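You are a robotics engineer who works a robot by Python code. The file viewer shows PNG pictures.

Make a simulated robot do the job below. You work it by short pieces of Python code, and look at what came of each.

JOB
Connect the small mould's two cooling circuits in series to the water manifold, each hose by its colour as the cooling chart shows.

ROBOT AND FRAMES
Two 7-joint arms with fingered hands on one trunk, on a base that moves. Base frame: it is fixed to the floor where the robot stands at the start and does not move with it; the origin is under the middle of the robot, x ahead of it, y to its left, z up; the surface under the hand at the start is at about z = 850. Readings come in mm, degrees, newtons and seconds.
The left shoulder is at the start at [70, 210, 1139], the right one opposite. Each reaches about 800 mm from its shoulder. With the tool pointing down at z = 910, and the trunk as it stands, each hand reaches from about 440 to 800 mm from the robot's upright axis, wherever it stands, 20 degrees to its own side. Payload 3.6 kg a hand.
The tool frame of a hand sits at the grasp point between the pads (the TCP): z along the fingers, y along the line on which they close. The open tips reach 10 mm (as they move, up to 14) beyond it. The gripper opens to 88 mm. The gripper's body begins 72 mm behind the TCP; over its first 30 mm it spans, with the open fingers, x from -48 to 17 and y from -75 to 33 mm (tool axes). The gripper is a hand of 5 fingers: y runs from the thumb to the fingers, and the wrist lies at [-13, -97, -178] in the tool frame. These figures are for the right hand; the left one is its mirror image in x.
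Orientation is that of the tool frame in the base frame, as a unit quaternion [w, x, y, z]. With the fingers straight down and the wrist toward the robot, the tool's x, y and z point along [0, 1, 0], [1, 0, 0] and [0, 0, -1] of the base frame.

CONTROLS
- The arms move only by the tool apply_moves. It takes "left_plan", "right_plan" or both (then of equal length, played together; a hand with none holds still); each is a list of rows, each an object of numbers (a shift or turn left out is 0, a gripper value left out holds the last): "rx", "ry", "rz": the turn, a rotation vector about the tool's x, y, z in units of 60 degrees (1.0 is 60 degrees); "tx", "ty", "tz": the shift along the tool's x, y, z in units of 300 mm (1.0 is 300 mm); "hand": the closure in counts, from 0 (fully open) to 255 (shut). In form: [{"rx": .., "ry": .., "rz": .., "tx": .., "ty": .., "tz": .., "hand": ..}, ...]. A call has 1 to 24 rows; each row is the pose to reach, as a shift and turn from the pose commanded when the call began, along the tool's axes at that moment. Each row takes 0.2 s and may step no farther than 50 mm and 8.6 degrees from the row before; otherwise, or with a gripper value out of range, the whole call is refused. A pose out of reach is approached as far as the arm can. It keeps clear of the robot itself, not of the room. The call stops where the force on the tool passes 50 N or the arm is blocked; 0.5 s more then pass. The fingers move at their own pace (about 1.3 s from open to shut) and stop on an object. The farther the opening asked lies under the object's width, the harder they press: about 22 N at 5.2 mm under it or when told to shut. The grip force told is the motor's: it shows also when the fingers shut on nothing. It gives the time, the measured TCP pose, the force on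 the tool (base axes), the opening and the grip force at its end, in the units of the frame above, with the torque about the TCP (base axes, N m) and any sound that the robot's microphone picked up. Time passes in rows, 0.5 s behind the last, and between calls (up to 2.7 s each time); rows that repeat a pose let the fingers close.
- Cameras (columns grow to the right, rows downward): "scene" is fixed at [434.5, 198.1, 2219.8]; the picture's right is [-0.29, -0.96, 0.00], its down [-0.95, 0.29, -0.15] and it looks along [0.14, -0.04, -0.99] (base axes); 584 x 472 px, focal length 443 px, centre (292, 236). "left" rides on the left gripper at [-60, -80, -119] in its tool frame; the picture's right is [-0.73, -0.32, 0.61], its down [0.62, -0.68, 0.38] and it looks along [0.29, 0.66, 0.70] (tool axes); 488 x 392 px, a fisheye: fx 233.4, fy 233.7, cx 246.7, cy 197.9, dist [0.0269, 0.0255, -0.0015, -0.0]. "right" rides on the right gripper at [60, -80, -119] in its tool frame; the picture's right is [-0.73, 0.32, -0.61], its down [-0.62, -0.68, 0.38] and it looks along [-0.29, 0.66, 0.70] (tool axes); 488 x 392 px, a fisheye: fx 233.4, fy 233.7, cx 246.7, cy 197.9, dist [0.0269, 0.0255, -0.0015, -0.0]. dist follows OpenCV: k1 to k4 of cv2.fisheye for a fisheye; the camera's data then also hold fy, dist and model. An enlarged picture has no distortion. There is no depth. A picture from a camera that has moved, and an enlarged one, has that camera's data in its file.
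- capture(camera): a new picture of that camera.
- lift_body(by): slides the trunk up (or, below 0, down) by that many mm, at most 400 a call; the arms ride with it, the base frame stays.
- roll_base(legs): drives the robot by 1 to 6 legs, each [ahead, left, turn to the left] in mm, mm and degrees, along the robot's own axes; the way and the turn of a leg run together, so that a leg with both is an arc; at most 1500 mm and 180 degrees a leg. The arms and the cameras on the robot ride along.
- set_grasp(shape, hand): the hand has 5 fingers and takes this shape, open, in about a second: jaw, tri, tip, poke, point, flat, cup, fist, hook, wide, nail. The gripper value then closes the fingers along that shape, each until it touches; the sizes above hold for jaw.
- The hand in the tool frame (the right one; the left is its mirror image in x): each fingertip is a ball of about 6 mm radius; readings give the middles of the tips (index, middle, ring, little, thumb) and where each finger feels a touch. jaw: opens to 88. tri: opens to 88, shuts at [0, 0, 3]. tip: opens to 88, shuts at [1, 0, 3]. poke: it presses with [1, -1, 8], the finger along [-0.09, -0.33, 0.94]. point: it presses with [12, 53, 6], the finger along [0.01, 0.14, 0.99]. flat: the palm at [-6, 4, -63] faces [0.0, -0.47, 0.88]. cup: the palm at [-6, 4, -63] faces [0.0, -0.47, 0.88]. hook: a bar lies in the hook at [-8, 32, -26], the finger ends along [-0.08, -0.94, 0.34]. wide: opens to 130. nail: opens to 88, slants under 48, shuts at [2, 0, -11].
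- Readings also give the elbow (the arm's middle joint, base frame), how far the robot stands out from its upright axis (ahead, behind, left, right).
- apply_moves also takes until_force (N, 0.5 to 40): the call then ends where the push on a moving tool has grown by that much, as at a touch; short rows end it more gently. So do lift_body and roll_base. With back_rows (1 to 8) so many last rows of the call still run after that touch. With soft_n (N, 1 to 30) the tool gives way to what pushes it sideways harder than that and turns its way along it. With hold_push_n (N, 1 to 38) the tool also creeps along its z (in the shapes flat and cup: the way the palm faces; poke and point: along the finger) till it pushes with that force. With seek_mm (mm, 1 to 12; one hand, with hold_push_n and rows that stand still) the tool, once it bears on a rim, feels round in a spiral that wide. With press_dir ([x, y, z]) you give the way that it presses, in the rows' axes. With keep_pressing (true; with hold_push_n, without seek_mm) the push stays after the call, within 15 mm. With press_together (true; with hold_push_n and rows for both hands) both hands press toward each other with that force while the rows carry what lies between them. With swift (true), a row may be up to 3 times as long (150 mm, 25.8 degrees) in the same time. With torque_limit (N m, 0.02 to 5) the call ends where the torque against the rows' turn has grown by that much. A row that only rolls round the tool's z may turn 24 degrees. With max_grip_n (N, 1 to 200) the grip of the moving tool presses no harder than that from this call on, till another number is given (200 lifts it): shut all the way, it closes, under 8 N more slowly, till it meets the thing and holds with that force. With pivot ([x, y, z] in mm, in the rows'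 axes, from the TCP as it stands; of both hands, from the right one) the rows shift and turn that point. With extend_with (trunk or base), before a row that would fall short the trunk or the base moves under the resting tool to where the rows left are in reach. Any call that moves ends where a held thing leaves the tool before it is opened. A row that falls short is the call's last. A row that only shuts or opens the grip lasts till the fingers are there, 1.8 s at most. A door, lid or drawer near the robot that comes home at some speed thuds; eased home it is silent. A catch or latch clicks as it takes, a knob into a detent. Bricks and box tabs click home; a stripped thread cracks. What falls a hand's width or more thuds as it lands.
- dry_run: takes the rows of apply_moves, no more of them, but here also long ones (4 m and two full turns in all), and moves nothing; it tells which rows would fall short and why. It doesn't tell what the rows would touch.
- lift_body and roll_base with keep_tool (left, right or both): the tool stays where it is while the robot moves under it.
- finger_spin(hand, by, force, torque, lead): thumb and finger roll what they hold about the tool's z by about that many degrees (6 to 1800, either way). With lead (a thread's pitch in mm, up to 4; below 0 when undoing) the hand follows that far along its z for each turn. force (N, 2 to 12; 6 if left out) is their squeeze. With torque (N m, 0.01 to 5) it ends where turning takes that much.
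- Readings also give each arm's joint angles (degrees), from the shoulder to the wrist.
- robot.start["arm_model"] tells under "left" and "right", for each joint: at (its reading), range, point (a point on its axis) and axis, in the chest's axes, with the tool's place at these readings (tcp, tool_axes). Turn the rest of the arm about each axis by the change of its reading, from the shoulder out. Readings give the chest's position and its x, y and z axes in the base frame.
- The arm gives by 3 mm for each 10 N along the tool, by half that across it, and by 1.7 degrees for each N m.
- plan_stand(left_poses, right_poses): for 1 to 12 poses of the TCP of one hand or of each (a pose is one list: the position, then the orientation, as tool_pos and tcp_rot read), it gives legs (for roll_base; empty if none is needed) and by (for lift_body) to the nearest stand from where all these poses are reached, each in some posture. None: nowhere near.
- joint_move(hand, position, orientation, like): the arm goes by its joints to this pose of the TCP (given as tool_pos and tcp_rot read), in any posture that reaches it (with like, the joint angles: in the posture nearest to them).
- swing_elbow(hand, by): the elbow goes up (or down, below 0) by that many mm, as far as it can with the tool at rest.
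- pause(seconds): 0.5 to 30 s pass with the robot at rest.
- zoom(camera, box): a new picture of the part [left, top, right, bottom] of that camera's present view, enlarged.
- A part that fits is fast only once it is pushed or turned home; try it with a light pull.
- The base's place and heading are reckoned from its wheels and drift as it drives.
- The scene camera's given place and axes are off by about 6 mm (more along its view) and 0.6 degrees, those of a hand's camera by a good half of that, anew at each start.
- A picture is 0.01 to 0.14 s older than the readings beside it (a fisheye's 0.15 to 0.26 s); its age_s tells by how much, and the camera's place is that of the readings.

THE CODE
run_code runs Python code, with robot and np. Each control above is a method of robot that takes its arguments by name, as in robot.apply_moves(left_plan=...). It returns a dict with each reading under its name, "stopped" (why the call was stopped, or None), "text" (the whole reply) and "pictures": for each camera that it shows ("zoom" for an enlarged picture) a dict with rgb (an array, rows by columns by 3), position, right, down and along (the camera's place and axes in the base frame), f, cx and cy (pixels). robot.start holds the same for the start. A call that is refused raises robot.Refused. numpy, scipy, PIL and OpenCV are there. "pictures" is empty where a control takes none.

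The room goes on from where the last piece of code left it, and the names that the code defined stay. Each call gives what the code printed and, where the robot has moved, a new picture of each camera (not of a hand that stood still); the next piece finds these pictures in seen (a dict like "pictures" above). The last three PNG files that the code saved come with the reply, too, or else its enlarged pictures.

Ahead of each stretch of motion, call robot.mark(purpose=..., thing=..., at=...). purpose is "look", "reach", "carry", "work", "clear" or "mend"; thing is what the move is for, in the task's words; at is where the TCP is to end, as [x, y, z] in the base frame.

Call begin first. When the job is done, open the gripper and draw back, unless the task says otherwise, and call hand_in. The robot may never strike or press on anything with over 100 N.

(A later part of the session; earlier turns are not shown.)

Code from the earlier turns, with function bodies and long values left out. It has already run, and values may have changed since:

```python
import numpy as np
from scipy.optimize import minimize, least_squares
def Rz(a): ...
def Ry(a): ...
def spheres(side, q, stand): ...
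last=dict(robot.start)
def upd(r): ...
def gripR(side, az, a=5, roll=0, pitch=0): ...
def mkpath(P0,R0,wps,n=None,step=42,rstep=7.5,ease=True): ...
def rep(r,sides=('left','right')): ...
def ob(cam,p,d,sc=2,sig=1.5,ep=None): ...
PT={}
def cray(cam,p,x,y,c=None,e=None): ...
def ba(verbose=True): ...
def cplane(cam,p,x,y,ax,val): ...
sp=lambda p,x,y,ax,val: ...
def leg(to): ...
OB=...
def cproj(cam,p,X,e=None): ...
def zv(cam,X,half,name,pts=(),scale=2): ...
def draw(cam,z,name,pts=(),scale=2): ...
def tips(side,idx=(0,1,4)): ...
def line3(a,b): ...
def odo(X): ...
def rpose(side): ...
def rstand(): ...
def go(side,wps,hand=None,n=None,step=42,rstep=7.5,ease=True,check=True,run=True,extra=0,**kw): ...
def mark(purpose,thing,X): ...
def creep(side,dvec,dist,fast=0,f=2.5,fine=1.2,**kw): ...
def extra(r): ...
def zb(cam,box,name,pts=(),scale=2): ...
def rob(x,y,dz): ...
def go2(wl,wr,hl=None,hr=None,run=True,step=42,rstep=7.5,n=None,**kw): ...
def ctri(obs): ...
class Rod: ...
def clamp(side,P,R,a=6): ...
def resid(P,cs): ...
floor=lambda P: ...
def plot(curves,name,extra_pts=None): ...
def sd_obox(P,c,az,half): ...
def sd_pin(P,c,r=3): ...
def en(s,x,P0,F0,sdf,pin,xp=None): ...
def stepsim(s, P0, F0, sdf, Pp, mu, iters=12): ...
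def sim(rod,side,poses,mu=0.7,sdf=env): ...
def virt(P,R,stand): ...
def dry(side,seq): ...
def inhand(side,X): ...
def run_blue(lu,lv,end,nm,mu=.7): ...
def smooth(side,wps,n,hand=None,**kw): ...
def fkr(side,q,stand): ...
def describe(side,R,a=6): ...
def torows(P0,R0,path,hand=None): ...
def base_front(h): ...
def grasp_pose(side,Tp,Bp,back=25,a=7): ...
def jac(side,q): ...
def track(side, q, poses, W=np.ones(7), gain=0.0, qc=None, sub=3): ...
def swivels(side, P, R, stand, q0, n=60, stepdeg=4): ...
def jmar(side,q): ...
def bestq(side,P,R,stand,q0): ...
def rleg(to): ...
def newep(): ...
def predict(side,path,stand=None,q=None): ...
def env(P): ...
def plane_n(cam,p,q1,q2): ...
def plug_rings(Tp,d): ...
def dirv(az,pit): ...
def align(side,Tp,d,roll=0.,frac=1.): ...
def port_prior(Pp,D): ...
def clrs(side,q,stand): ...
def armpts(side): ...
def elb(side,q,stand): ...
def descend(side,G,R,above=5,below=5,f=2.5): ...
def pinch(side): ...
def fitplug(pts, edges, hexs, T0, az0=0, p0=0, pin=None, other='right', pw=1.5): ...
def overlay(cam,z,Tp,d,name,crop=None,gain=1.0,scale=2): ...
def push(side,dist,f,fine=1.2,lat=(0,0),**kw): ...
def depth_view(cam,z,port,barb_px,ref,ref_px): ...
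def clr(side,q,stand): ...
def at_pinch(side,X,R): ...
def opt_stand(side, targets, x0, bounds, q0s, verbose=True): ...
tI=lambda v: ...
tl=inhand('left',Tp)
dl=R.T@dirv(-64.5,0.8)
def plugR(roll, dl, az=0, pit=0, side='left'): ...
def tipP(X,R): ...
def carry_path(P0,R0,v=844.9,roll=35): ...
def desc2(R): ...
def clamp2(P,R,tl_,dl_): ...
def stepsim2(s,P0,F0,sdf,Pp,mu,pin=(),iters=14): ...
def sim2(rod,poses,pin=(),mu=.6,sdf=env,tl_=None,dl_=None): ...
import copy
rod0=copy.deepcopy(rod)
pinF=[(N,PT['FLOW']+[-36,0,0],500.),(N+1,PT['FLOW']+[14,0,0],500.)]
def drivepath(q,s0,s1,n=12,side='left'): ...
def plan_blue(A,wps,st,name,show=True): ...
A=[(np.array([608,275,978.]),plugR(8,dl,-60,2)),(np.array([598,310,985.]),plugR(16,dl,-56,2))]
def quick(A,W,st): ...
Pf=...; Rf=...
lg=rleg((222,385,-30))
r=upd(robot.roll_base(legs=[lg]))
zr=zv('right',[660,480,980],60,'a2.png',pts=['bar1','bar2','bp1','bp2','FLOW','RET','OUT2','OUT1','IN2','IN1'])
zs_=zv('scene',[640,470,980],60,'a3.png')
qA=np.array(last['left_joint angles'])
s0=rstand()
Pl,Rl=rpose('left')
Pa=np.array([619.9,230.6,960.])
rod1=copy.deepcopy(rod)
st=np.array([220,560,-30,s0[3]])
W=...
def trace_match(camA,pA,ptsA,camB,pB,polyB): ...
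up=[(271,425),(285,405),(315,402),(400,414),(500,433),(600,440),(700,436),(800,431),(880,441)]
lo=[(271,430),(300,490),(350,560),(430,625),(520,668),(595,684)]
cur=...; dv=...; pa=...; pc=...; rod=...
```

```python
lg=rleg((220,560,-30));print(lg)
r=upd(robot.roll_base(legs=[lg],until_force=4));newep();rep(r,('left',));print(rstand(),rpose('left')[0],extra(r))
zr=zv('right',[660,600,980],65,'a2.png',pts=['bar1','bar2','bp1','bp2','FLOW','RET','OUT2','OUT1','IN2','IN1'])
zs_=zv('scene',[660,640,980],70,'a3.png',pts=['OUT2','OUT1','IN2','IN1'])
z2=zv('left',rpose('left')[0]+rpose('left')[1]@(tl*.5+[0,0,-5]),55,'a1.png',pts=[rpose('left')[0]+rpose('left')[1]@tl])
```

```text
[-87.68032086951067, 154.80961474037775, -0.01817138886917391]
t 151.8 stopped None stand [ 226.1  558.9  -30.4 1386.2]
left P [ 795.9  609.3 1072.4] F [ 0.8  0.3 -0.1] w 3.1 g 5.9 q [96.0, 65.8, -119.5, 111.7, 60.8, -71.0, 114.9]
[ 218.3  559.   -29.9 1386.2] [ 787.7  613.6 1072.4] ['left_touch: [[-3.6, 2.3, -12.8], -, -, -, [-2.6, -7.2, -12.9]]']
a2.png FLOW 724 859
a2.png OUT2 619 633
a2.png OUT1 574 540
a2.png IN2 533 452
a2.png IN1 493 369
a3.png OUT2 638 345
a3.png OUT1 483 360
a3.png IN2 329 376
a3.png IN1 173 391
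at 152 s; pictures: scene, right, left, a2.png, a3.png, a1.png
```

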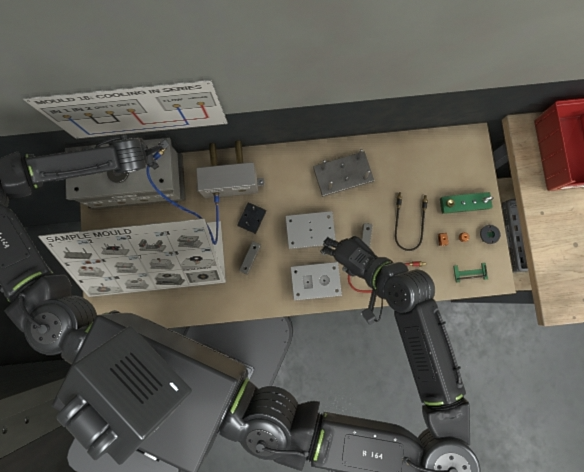

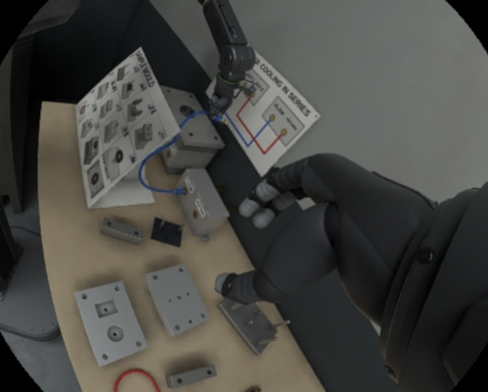

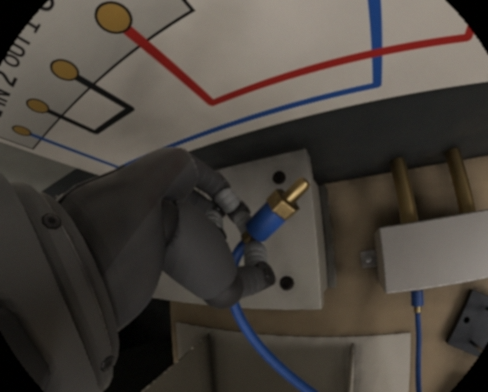

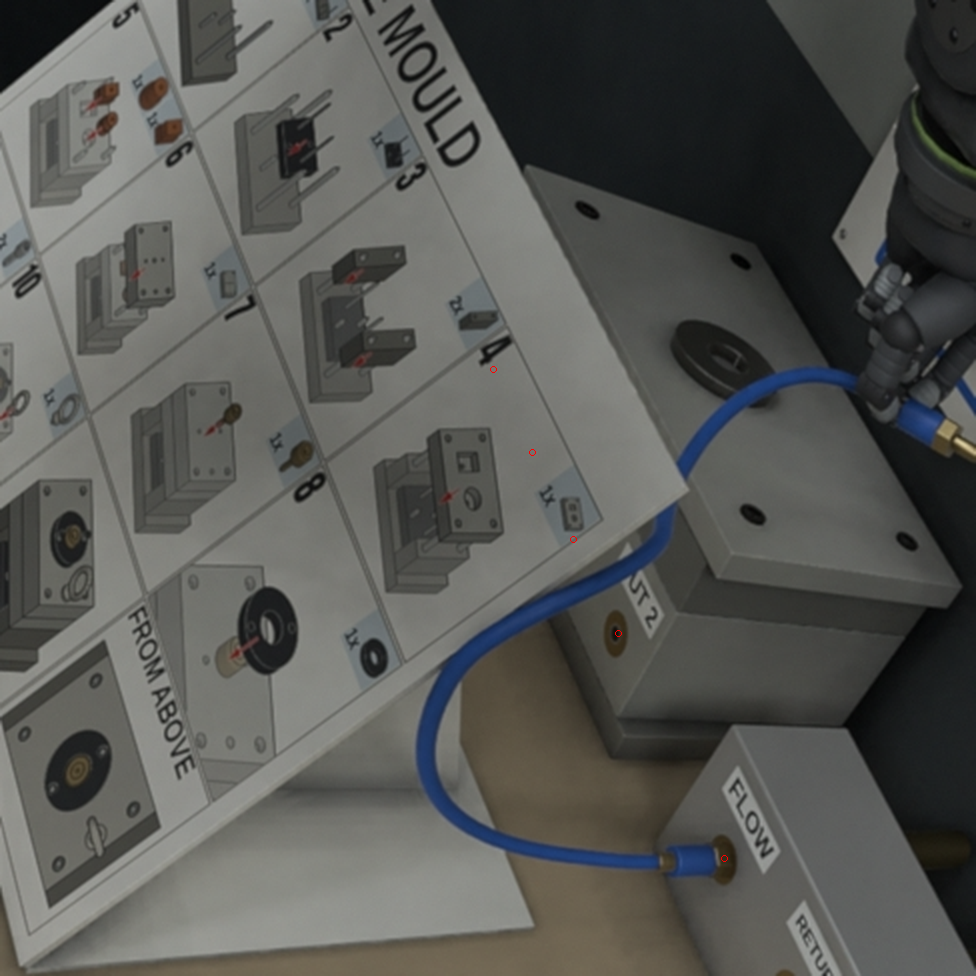

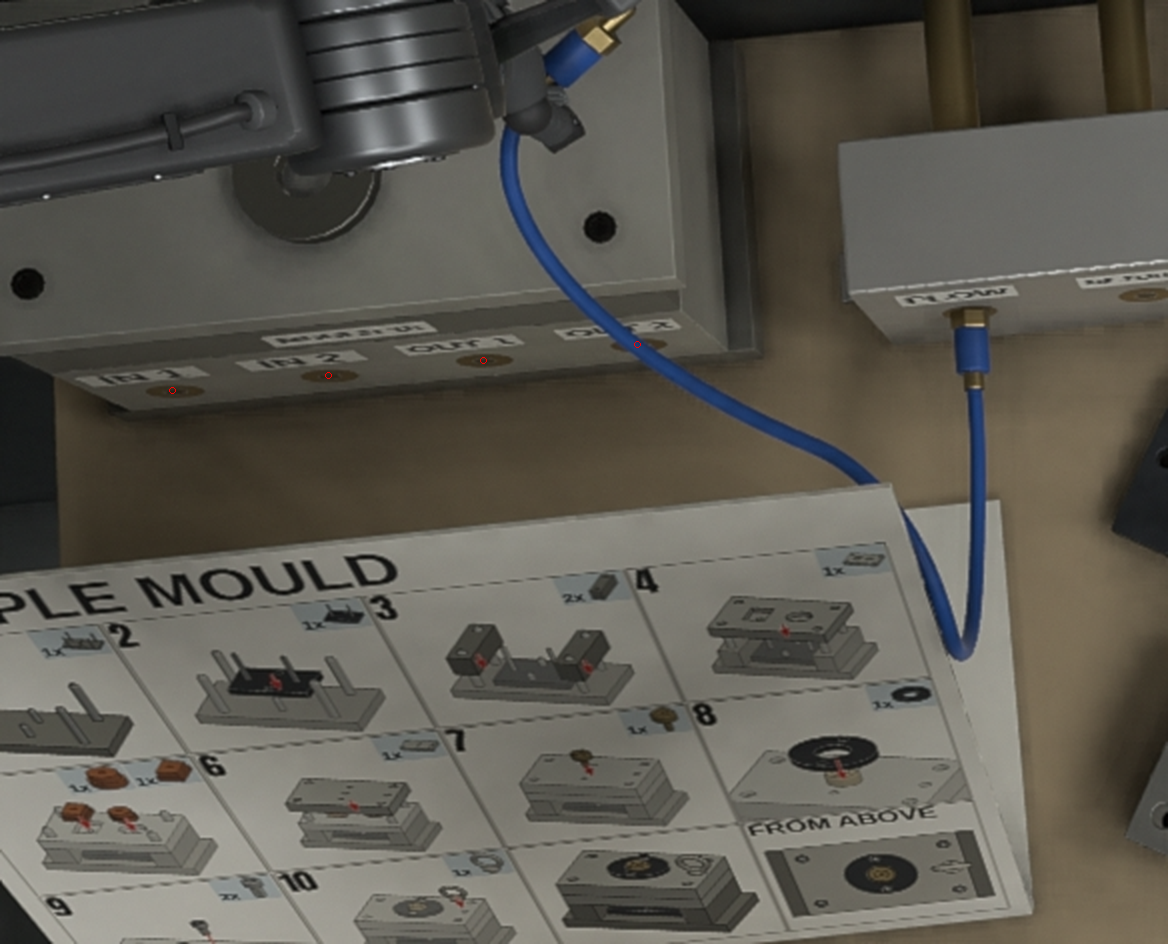

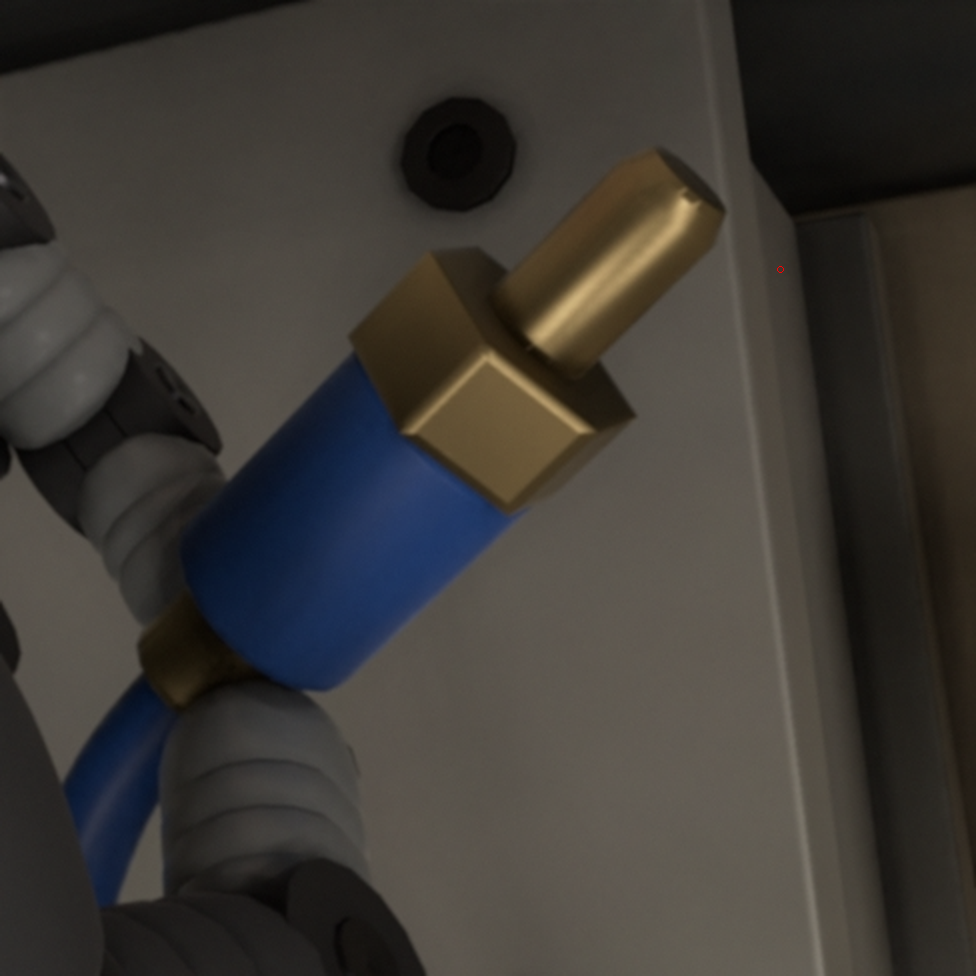

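```python
zr2=zv('right',[640,400,900],45,'a2.png',pts=['bar1','bar2','bp1','bp2','RET'])
PR,RR=rpose('right');cam=PR+RR@np.array([60,-80,-119.]);print(PR,cam,last['right_joint angles'])
def campose(side,C,R):return np.array(C,float)-R@np.array([60 if side=='right' else -60,-80,-119.])
def camview(side,P,R,X):
    s=1 if side=='right' else -1
    A=np.array([[-0.73,0.32*s,-0.61*s],[-0.62*s,-0.68,0.38],[-0.29*s,0.66,0.70]]);c=A@(R.T@(np.array(X,float)-P)-np.array([60*s,-80,-119.]))
    th=np.arctan2(np.hypot(c[0],c[1]),c[2]);return (np.array([246.7,197.9])+233.5*th*(1+.0269*th**2+.0255*th**4)*c[:2]/np.hypot(c[0],c[1])).round()
for C in[(625,250,1200),(625,300,1170),(640,220,1230)]:
  for dz in(0,15,30):
    R=Rz(dz)@RR;P=campose('right',C,R);qs,cl=predict('right',mkpath(PR,RR,[(P,R)]))
    print(C,dz,P.round(),qs[-1].round(),round(min(jmar('right',q) for q in qs)),min(cl),camview('right',P,R,PT['IN1']),camview('right',P,R,[610,845,1118]),camview('right',P,R,PT['RET']))
```

```text
a2.png bar1 209 608
a2.png bp1 711 510
a2.png bp2 527 453
a2.png RET 819 418
[ 461.9  177.7 1263.6] [ 351.8  146.6 1368.8] [119.1, 80.6, -115.9, 121.6, 130.1, -52.1, -40.7]
(625, 250, 1200) 0 [ 735.  281. 1095.] [  84.   21. -108.   67.  139.  -32.  -54.] 24 181 [92. 73.] [ 66. -31.] [123. 226.]
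(625, 250, 1200) 15 [ 723.  309. 1095.] [  82.   17. -106.   61.  144.  -45.  -68.] 20 174 [148.  92.] [137.  -5.] [153. 242.]
(625, 250, 1200) 30 [ 705.  332. 1095.] [  82.   13. -105.   56.  146.  -57.  -79.] 18 148 [198. 118.] [199.  26.] [178. 263.]
(625, 300, 1170) 0 [ 735.  331. 1065.] [  81.   17. -110.   69.  133.  -26.  -47.] 24 143 [97. 72.] [ 69. -44.] [139. 249.]
(625, 300, 1170) 15 [ 723.  359. 1065.] [  79.   13. -106.   63.  139.  -39.  -64.] 24 139 [152.  91.] [142. -16.] [163. 267.]
(625, 300, 1170) 30 [ 705.  382. 1065.] [  78.    9. -105.   57.  143.  -51.  -76.] 21 110 [202. 118.] [205.  16.] [184. 289.]
(640, 220, 1230) 0 [ 750.  251. 1125.] [  86.   20. -107.   60.  143.  -40.  -57.] 21 220 [84. 76.] [ 55. -21.] [106. 220.]
(640, 220, 1230) 15 [ 738.  279. 1125.] [  85.   16. -105.   53.  147.  -53.  -71.] 17 209 [140.  94.] [127.   3.] [137. 233.]
(640, 220, 1230) 30 [ 720.  302. 1125.] [  84.   11. -105.   47.  149.  -65.  -81.] 15 186 [190. 118.] [189.  32.] [165. 252.]
at 152 s; pictures: a2.png
```

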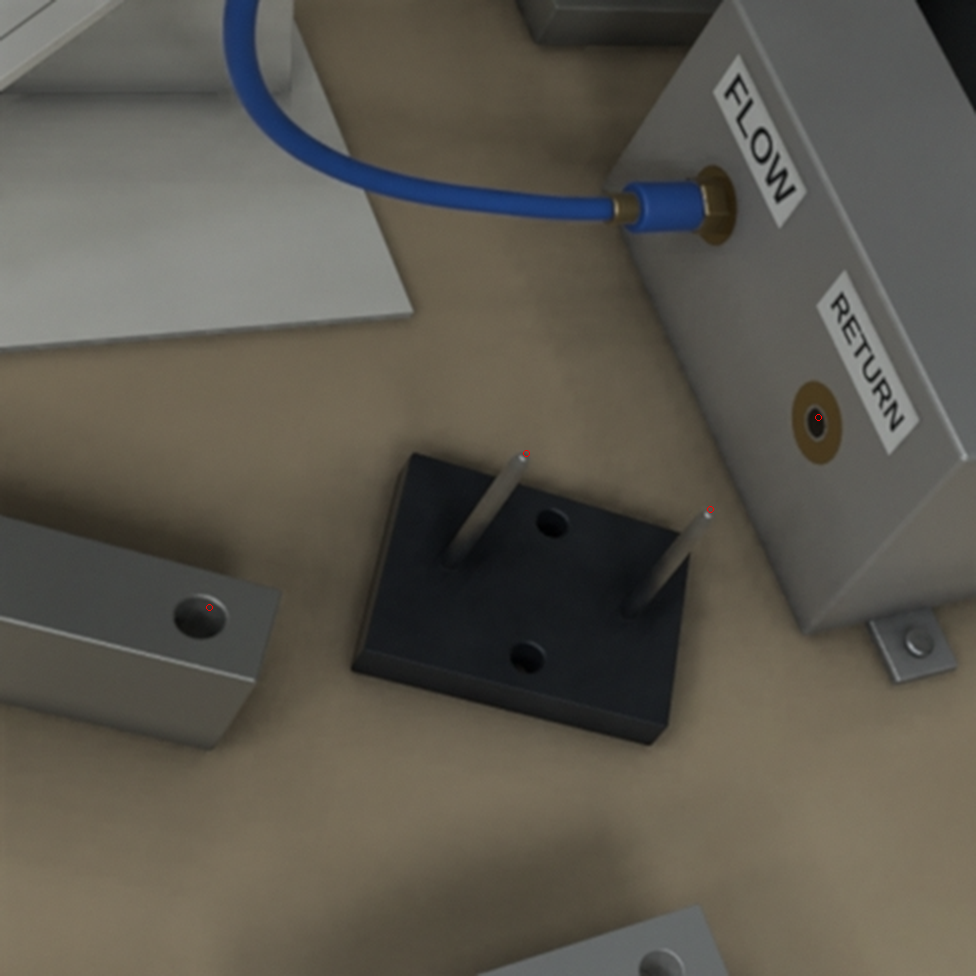

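```python
ob('right',zr2,{'bar1':(200,616),'bp1':(707,515),'bp2':(522,457),'RET':(817,422)});ob('right',zr,{'OUT2':(615,634)})
ba();print(rstand())
Rh=plugR(35,dl,-3,-8);Ph=np.array([682,835,1028.])
WL=[(np.array([748,720,1052.]),plugR(30,dl,-30,-3)),(Ph,Rh)]
Pl,Rl=rpose('left');qs,cl=predict('left',mkpath(Pl,Rl,WL+[(Ph+[-4,8,-60],Rh),(Ph+[-4,8,-140],Rh)],step=20));print(qs[-1].round(),[round(jmar('left',q)) for q in qs],cl)
Rv=Rz(30)@RR;Pv=campose('right',(625,250,1190),Rv)
mark('carry','free plug of the blue hose',[700,845,886])
r=go2(WL,[(Pv,Rv)],step=26,rstep=5.5)
P,R=rpose('left')
zr=zv('right',P+R@(tl*.5+[0,0,-5]),12,'a2.png',pts=[P+R@tl])
zs_=zv('scene',[700,830,980],35,'a3.png',pts=['IN2','IN1',P+R@tl])
z2=zv('left',P+R@(tl*.5+[0,0,-5]),55,'a1.png',pts=[P+R@tl,'IN1','IN2'])
```

```text
{'scene': [-1.27, 0.55, 3.78, -0.3, -0.35, 0.03], 'left': [-2.51, 0.83, 5.07, 0.12, -0.04, -0.11], 'right': [0.3, -3.19, -1.92, 0.41, -0.16, 0.2]} {0: [0.0, 0.0, 0.0], 1: [-1.17, 0.94, -0.18], 2: [-2.03, 4.77, 0.49], 3: [-6.63, 2.14, 0.42], 4: [-4.68, 3.67, 0.35]}
rms 0.8389938021666857 bad [('left', 'aT', 3.1)]
[ 220.5  560.9  -30.  1386.2]
[  81.   81. -145.   93.   88.  -34.  132.] [10, 9, 9, 9, 9, 9, 9, 9, 9, 9, 9, 9, 9, 9, 10, 12, 17, 16, 12, 9, 6, 4, 2, 2] [77, 73, 68, 63, 58, 53, 48, 44, 41, 38, 35, 35, 38, 37, 33, 34, 32, 34, 29, 29, 26, 23, 18, 12]
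t 156.0 stopped None stand [ 228.4  561.1  -30.4 1386.1]
left P [ 689.3  829.4 1025.4] F [ 0.6  0.5 -0.6] w 3.1 g 6.0 q [86.6, 105.5, -118.2, 113.8, 80.5, -68.4, 130.2]
right P [ 709.6  325.6 1084.2] F [-0.1  0.5  0.9] w 45.7 g 0.0 q [78.8, 14.3, -100.1, 57.3, 140.0, -57.8, -77.5]
 room [ 681.9  834.3 1025.4] [ 705.4  330.6 1084.2] ['left_touch: [[-3.5, 2.0, -11.7], -, -, -, [-1.5, -8.3, -13.1]]', "left joints allow a turn about the tool's z of: [70.0, -40.0]", "right joints allow a turn about the tool's z of: [50.0, -20.0]"]
a3.png IN2 990 373
a3.png IN1 678 404
a1.png IN1 872 79
at 156 s; pictures: scene, right, left, a2.png, a3.png, a1.png
```

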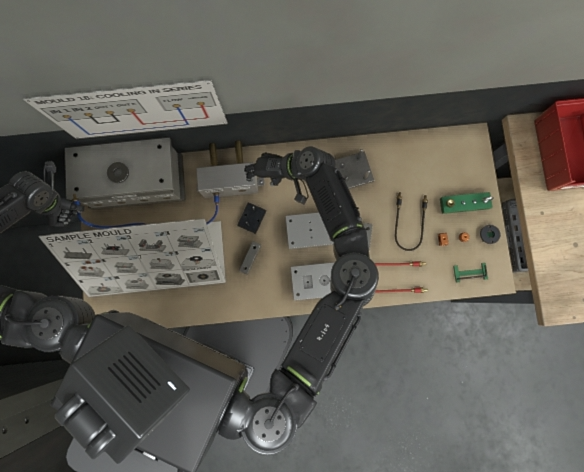

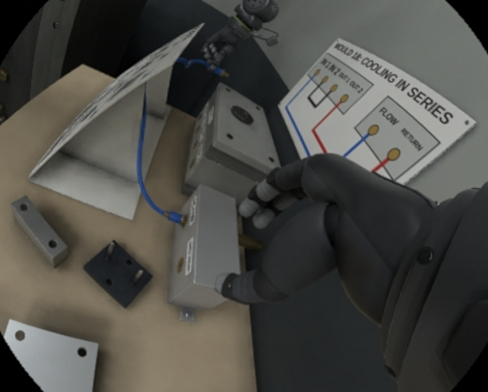

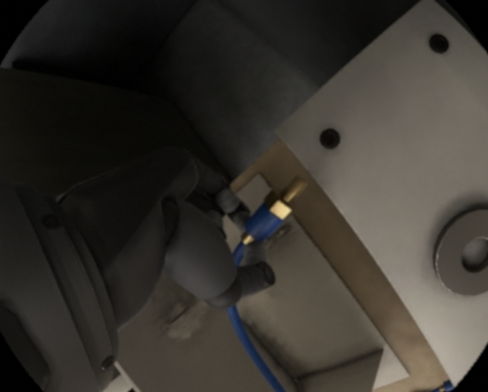

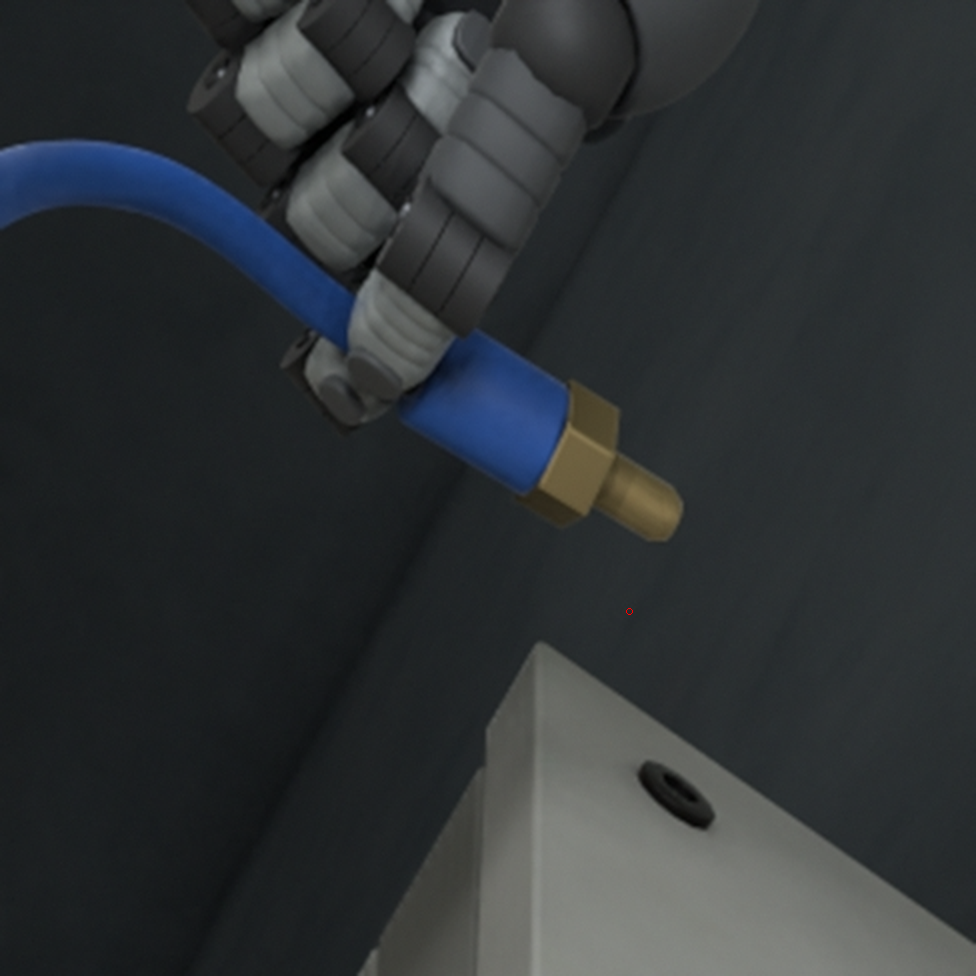

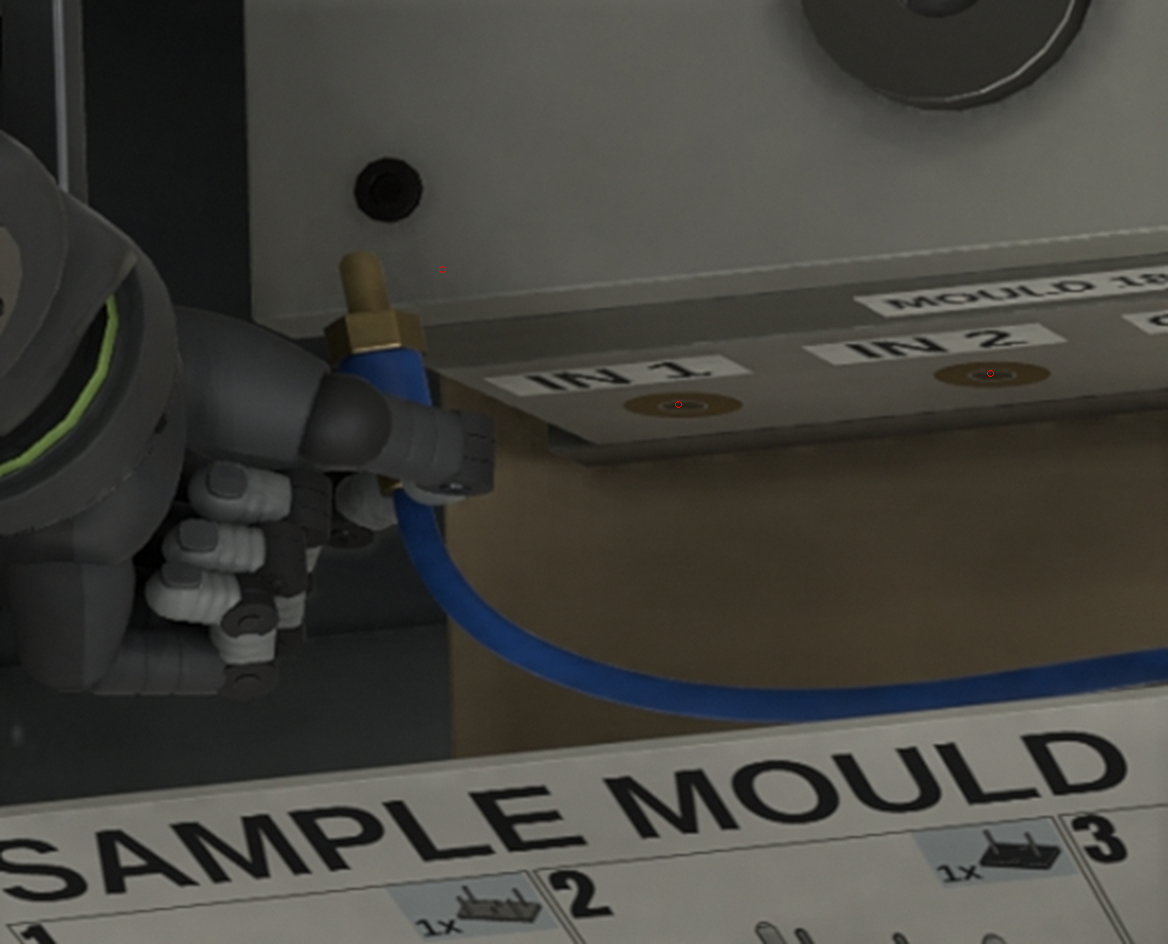

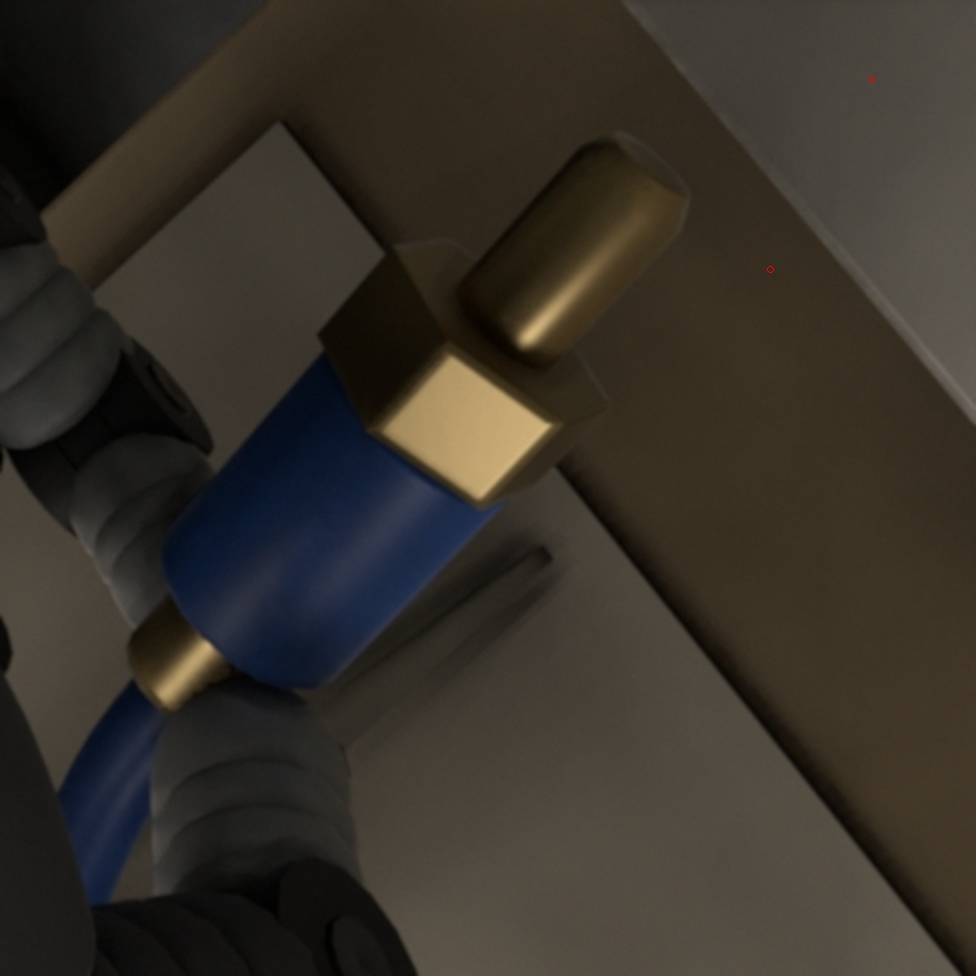

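```python
P,R=rpose('left')
print(ctri([('left',z2,650,163),('right',zr,672,522),('scene',zs_,359,256)]),ctri([('right',zr,672,522),('scene',zs_,359,256)]),ctri([('left',z2,650,163),('right',zr,672,522)]))
def fitplug3(pts,T0,az0,p0,pin=None,main='left',pw=1.5):
    cams=sorted({c for c,*_ in pts}-{main})
    def f(x):
        Tp=x[:3];d=dirv(x[3],x[4]);res=[]
        for cam,p,u,v,s in pts:
            sh=x[5+3*cams.index(cam):8+3*cams.index(cam)] if cam in cams else 0
            o,r=cray(cam,p,u/2,v/2);w=Tp-d*s-o-sh;res+=list((w-r*(w@r))/(.35 if cam==main else .5))
        if pin is not None:w=pin-Tp;res+=list((w-d*(w@d))/pw)
        return np.r_[res,x[5:]/1.5]
    s=least_squares(f,np.r_[T0,az0,p0,np.zeros(3*len(cams))]);x=s.x
    print('tip',x[:3],'az',round(x[3],1),'pitch',round(x[4],1),'shift',dict(zip(cams,x[5:].reshape(-1,3).round(1).tolist())),'cost',round(s.cost,1));return x[:3],dirv(x[3],x[4])
pts=[('left',z2,650,163,0),('left',z2,517,320,14),('left',z2,245,610,42),('right',zr,672,522,0),('right',zr,437,375,42),('scene',zs_,359,256,0),('scene',zs_,378,358,22)]
Tp,d=fitplug3(pts,P+R@tl,5,5,pin=pinch('left'))
print(inhand('left',Tp),R.T@d,(Tp-pinch('left'))@d,np.degrees(np.arcsin((R.T@d)[1:])))
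overlay('left',z2,Tp,d,'a1.png',gain=1.5);overlay('right',zr,Tp,d,'a2.png');
zw=zv('right',[690,845,960],42,'a3.png',pts=['IN1','IN2','OUT1','OUT2'])
```

```text
(array([ 733.3,  846.6, 1040.9]), array([0.8, 0.5, 1. ])) (array([ 733.6,  848.1, 1040.1]), array([0.3, 0.3])) (array([ 733.1,  845.9, 1040.5]), array([0.1, 0.1]))
tip [ 733.4  846.  1039.6] az 8.9 pitch 1.5 shift {'right': [-0.9, -0.7, -0.7], 'scene': [-0.5, -2.0, -1.1]} cost 12.1
[-49.2  -2.6 -23.7] [-1.   0.  -0.2] 48.138493493409996 [  1.7 -12.4]
a3.png IN1 570 805
a3.png IN2 554 926
at 156 s; pictures: a1.png, a2.png, a3.png
```

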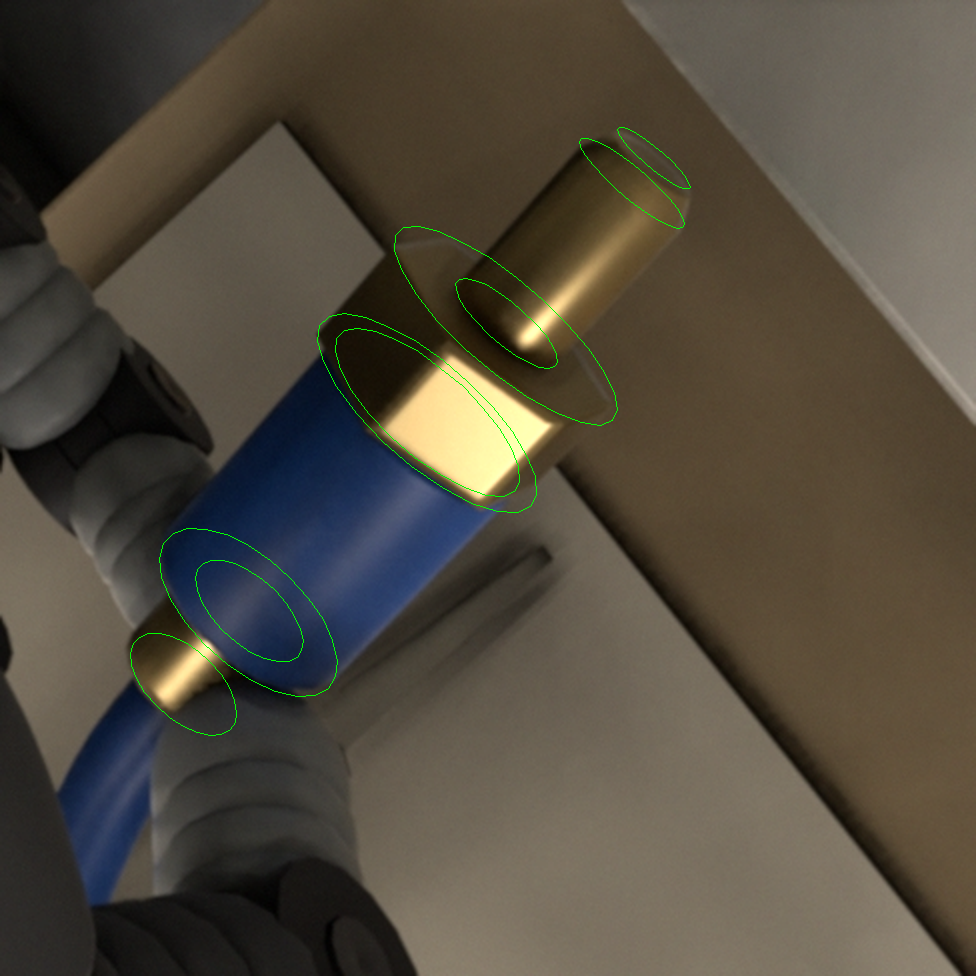

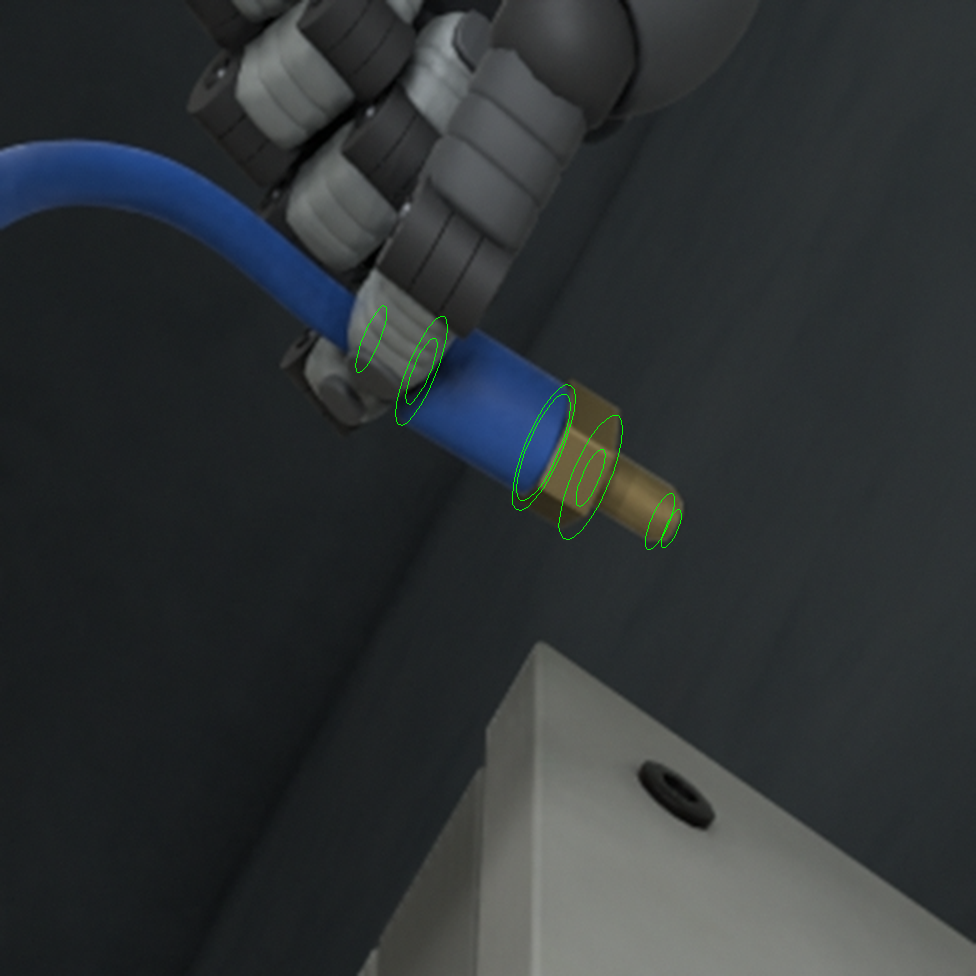

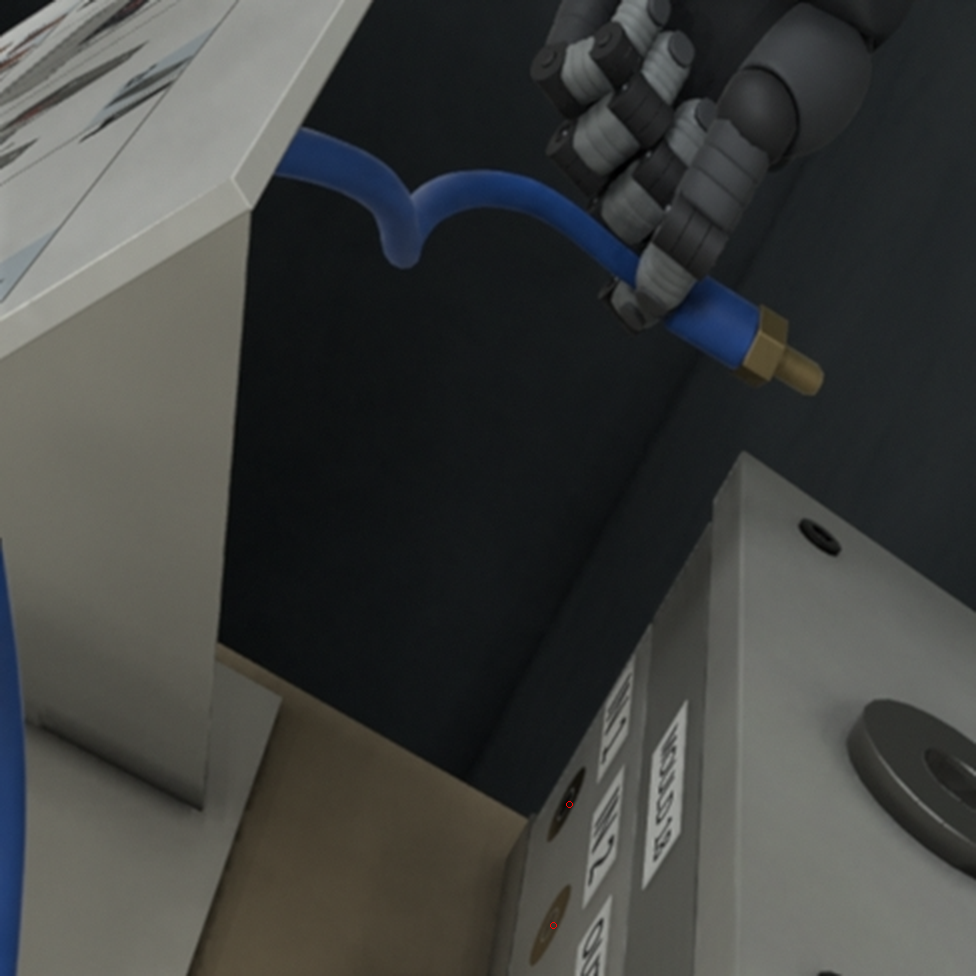

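```python
tl=inhand('left',Tp);dl=R.T@d;print(desc2(R))
def full_clr(side,q,st):
    X,r,_,_=spheres(side,q,st);return round((OB['card'](X)-r).min()),round((OB['mould'](X)-r)[4:].min()),int((OB['mould'](X)-r)[4:].argmin()+4)
st=rstand();qn=np.array(last['left_joint angles'])
for roll in(25,30,35,42):
  for pit,az in((0,0),(2,2)):
    Rf=plugR(roll,dl,az,pit);wp=[(tipP([724,845,1020],Rf),Rf),(tipP([722,845,960],Rf),Rf),(tipP([724,845,899.4],Rf),Rf),(tipP([746.5,845,899.4],Rf),Rf)]
    path=mkpath(P,R,wp,step=12,ease=False);qs,cl=predict('left',path);err=max(np.linalg.norm(fkr('left',q,st)[0]-p[0]) for q,p in zip(qs,path))
    print(roll,pit,az,qs[-1].round(),'jm',round(min(jmar('left',q) for q in qs)),'min card',min(full_clr('left',q,st)[0] for q in qs),'end',full_clr('left',qs[-1],st),round(err,1))
Rf=plugR(33,dl);print(robot.dry_run(left_plan=torows(P,R,mkpath(P,R,[(tipP([724,845,1020],Rf),Rf),(tipP([724,845,899.4],Rf),Rf),(tipP([746.5,845,899.4],Rf),Rf)],step=20)))['text'][:600])
```

```text
(9, 1, 34)
25 0 0 [  72.   77. -132.   91.   79.  -46.  135.] jm 10 min card 22 end (43, -2, 21) 0.0
25 2 2 [  72.   77. -133.   92.   76.  -45.  140.] jm 11 min card 16 end (38, 2, 21) 0.0
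30 0 0 [  73.   78. -134.   90.   85.  -41.  127.] jm 12 min card 23 end (43, -2, 21) 0.0
30 2 2 [  73.   78. -135.   91.   82.  -40.  133.] jm 11 min card 16 end (37, 2, 21) 0.0
35 0 0 [  74.   79. -136.   88.   93.  -37.  118.] jm 10 min card 22 end (42, -2, 21) 0.0
35 2 2 [  75.   79. -137.   90.   90.  -35.  124.] jm 9 min card 16 end (36, 2, 21) 0.0
42 0 0 [  75.   79. -139.   85.  110.  -32.  102.] jm 6 min card 21 end (41, -2, 21) 0.0
42 2 2 [  75.   80. -141.   87.  107.  -29.  106.] jm 5 min card 15 end (34, 2, 21) 0.0
every row is in reach
left fingertips at the last pose, as now bent (base frame): [[857.0, 693.0, 893.0], [858.0, 710.0, 930.0], [846.0, 716.0, 938.0], [838.0, 720.0, 944.0], [852.0, 680.0, 903.0]]
at 156 s; pictures: scene
```

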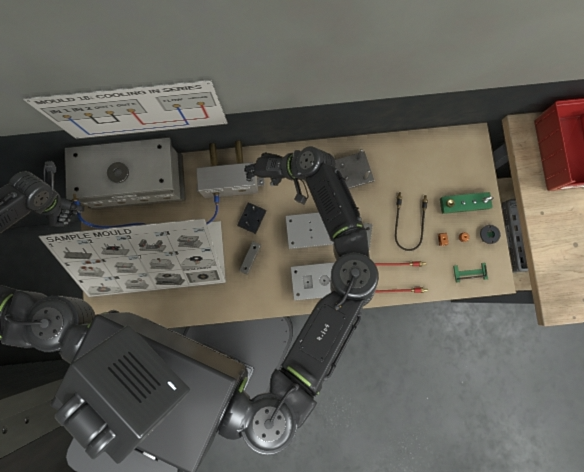

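```python
Rf=plugR(31,dl,1,1)
r=smooth('left',[(tipP([725,845.5,1018],Rf),Rf),(tipP([723,845,960],Rf),Rf),(tipP([724,845,899.4],Rf),Rf)],12)
def look(port,hr=8,hs=16):
    global zr,zs_,z2,P,R
    P,R=rpose('left');C=P+R@(tl*.6+np.array([0,0,-5]))
    zr=zv('right',C,hr,'a2.png',pts=[P+R@tl,port]);zs_=zv('scene',C,hs,'a3.png',pts=[port,P+R@tl]);z2=zv('left',P+R@(tl*.5+[0,0,-5]),55,'a1.png',pts=[P+R@tl,port])
    print('tip',P+R@tl,desc2(R))
look('IN1',14,20)
```

```text
t 159.0 stopped None stand [ 229.5  561.2  -30.4 1384.4]
left P [679.5 837.3 887.9] F [ 0.6  0.2 -0.5] w 2.8 g 6.1 q [66.4, 82.9, -127.0, 95.5, 78.8, -40.5, 131.8]
 room [672.1 842.1 887.9] ['left_touch: [[-3.7, 2.5, -11.6], -, -, -, [-1.3, -7.9, -12.6]]', "left joints allow a turn about the tool's z of: [40.0, -80.0]"]
a2.png IN1 648 594
a3.png IN1 584 259
a1.png IN1 857 97
tip [724.8 846.  901.7] (1, 1, 31)
at 159 s; pictures: scene, left, a2.png, a3.png, a1.png
```

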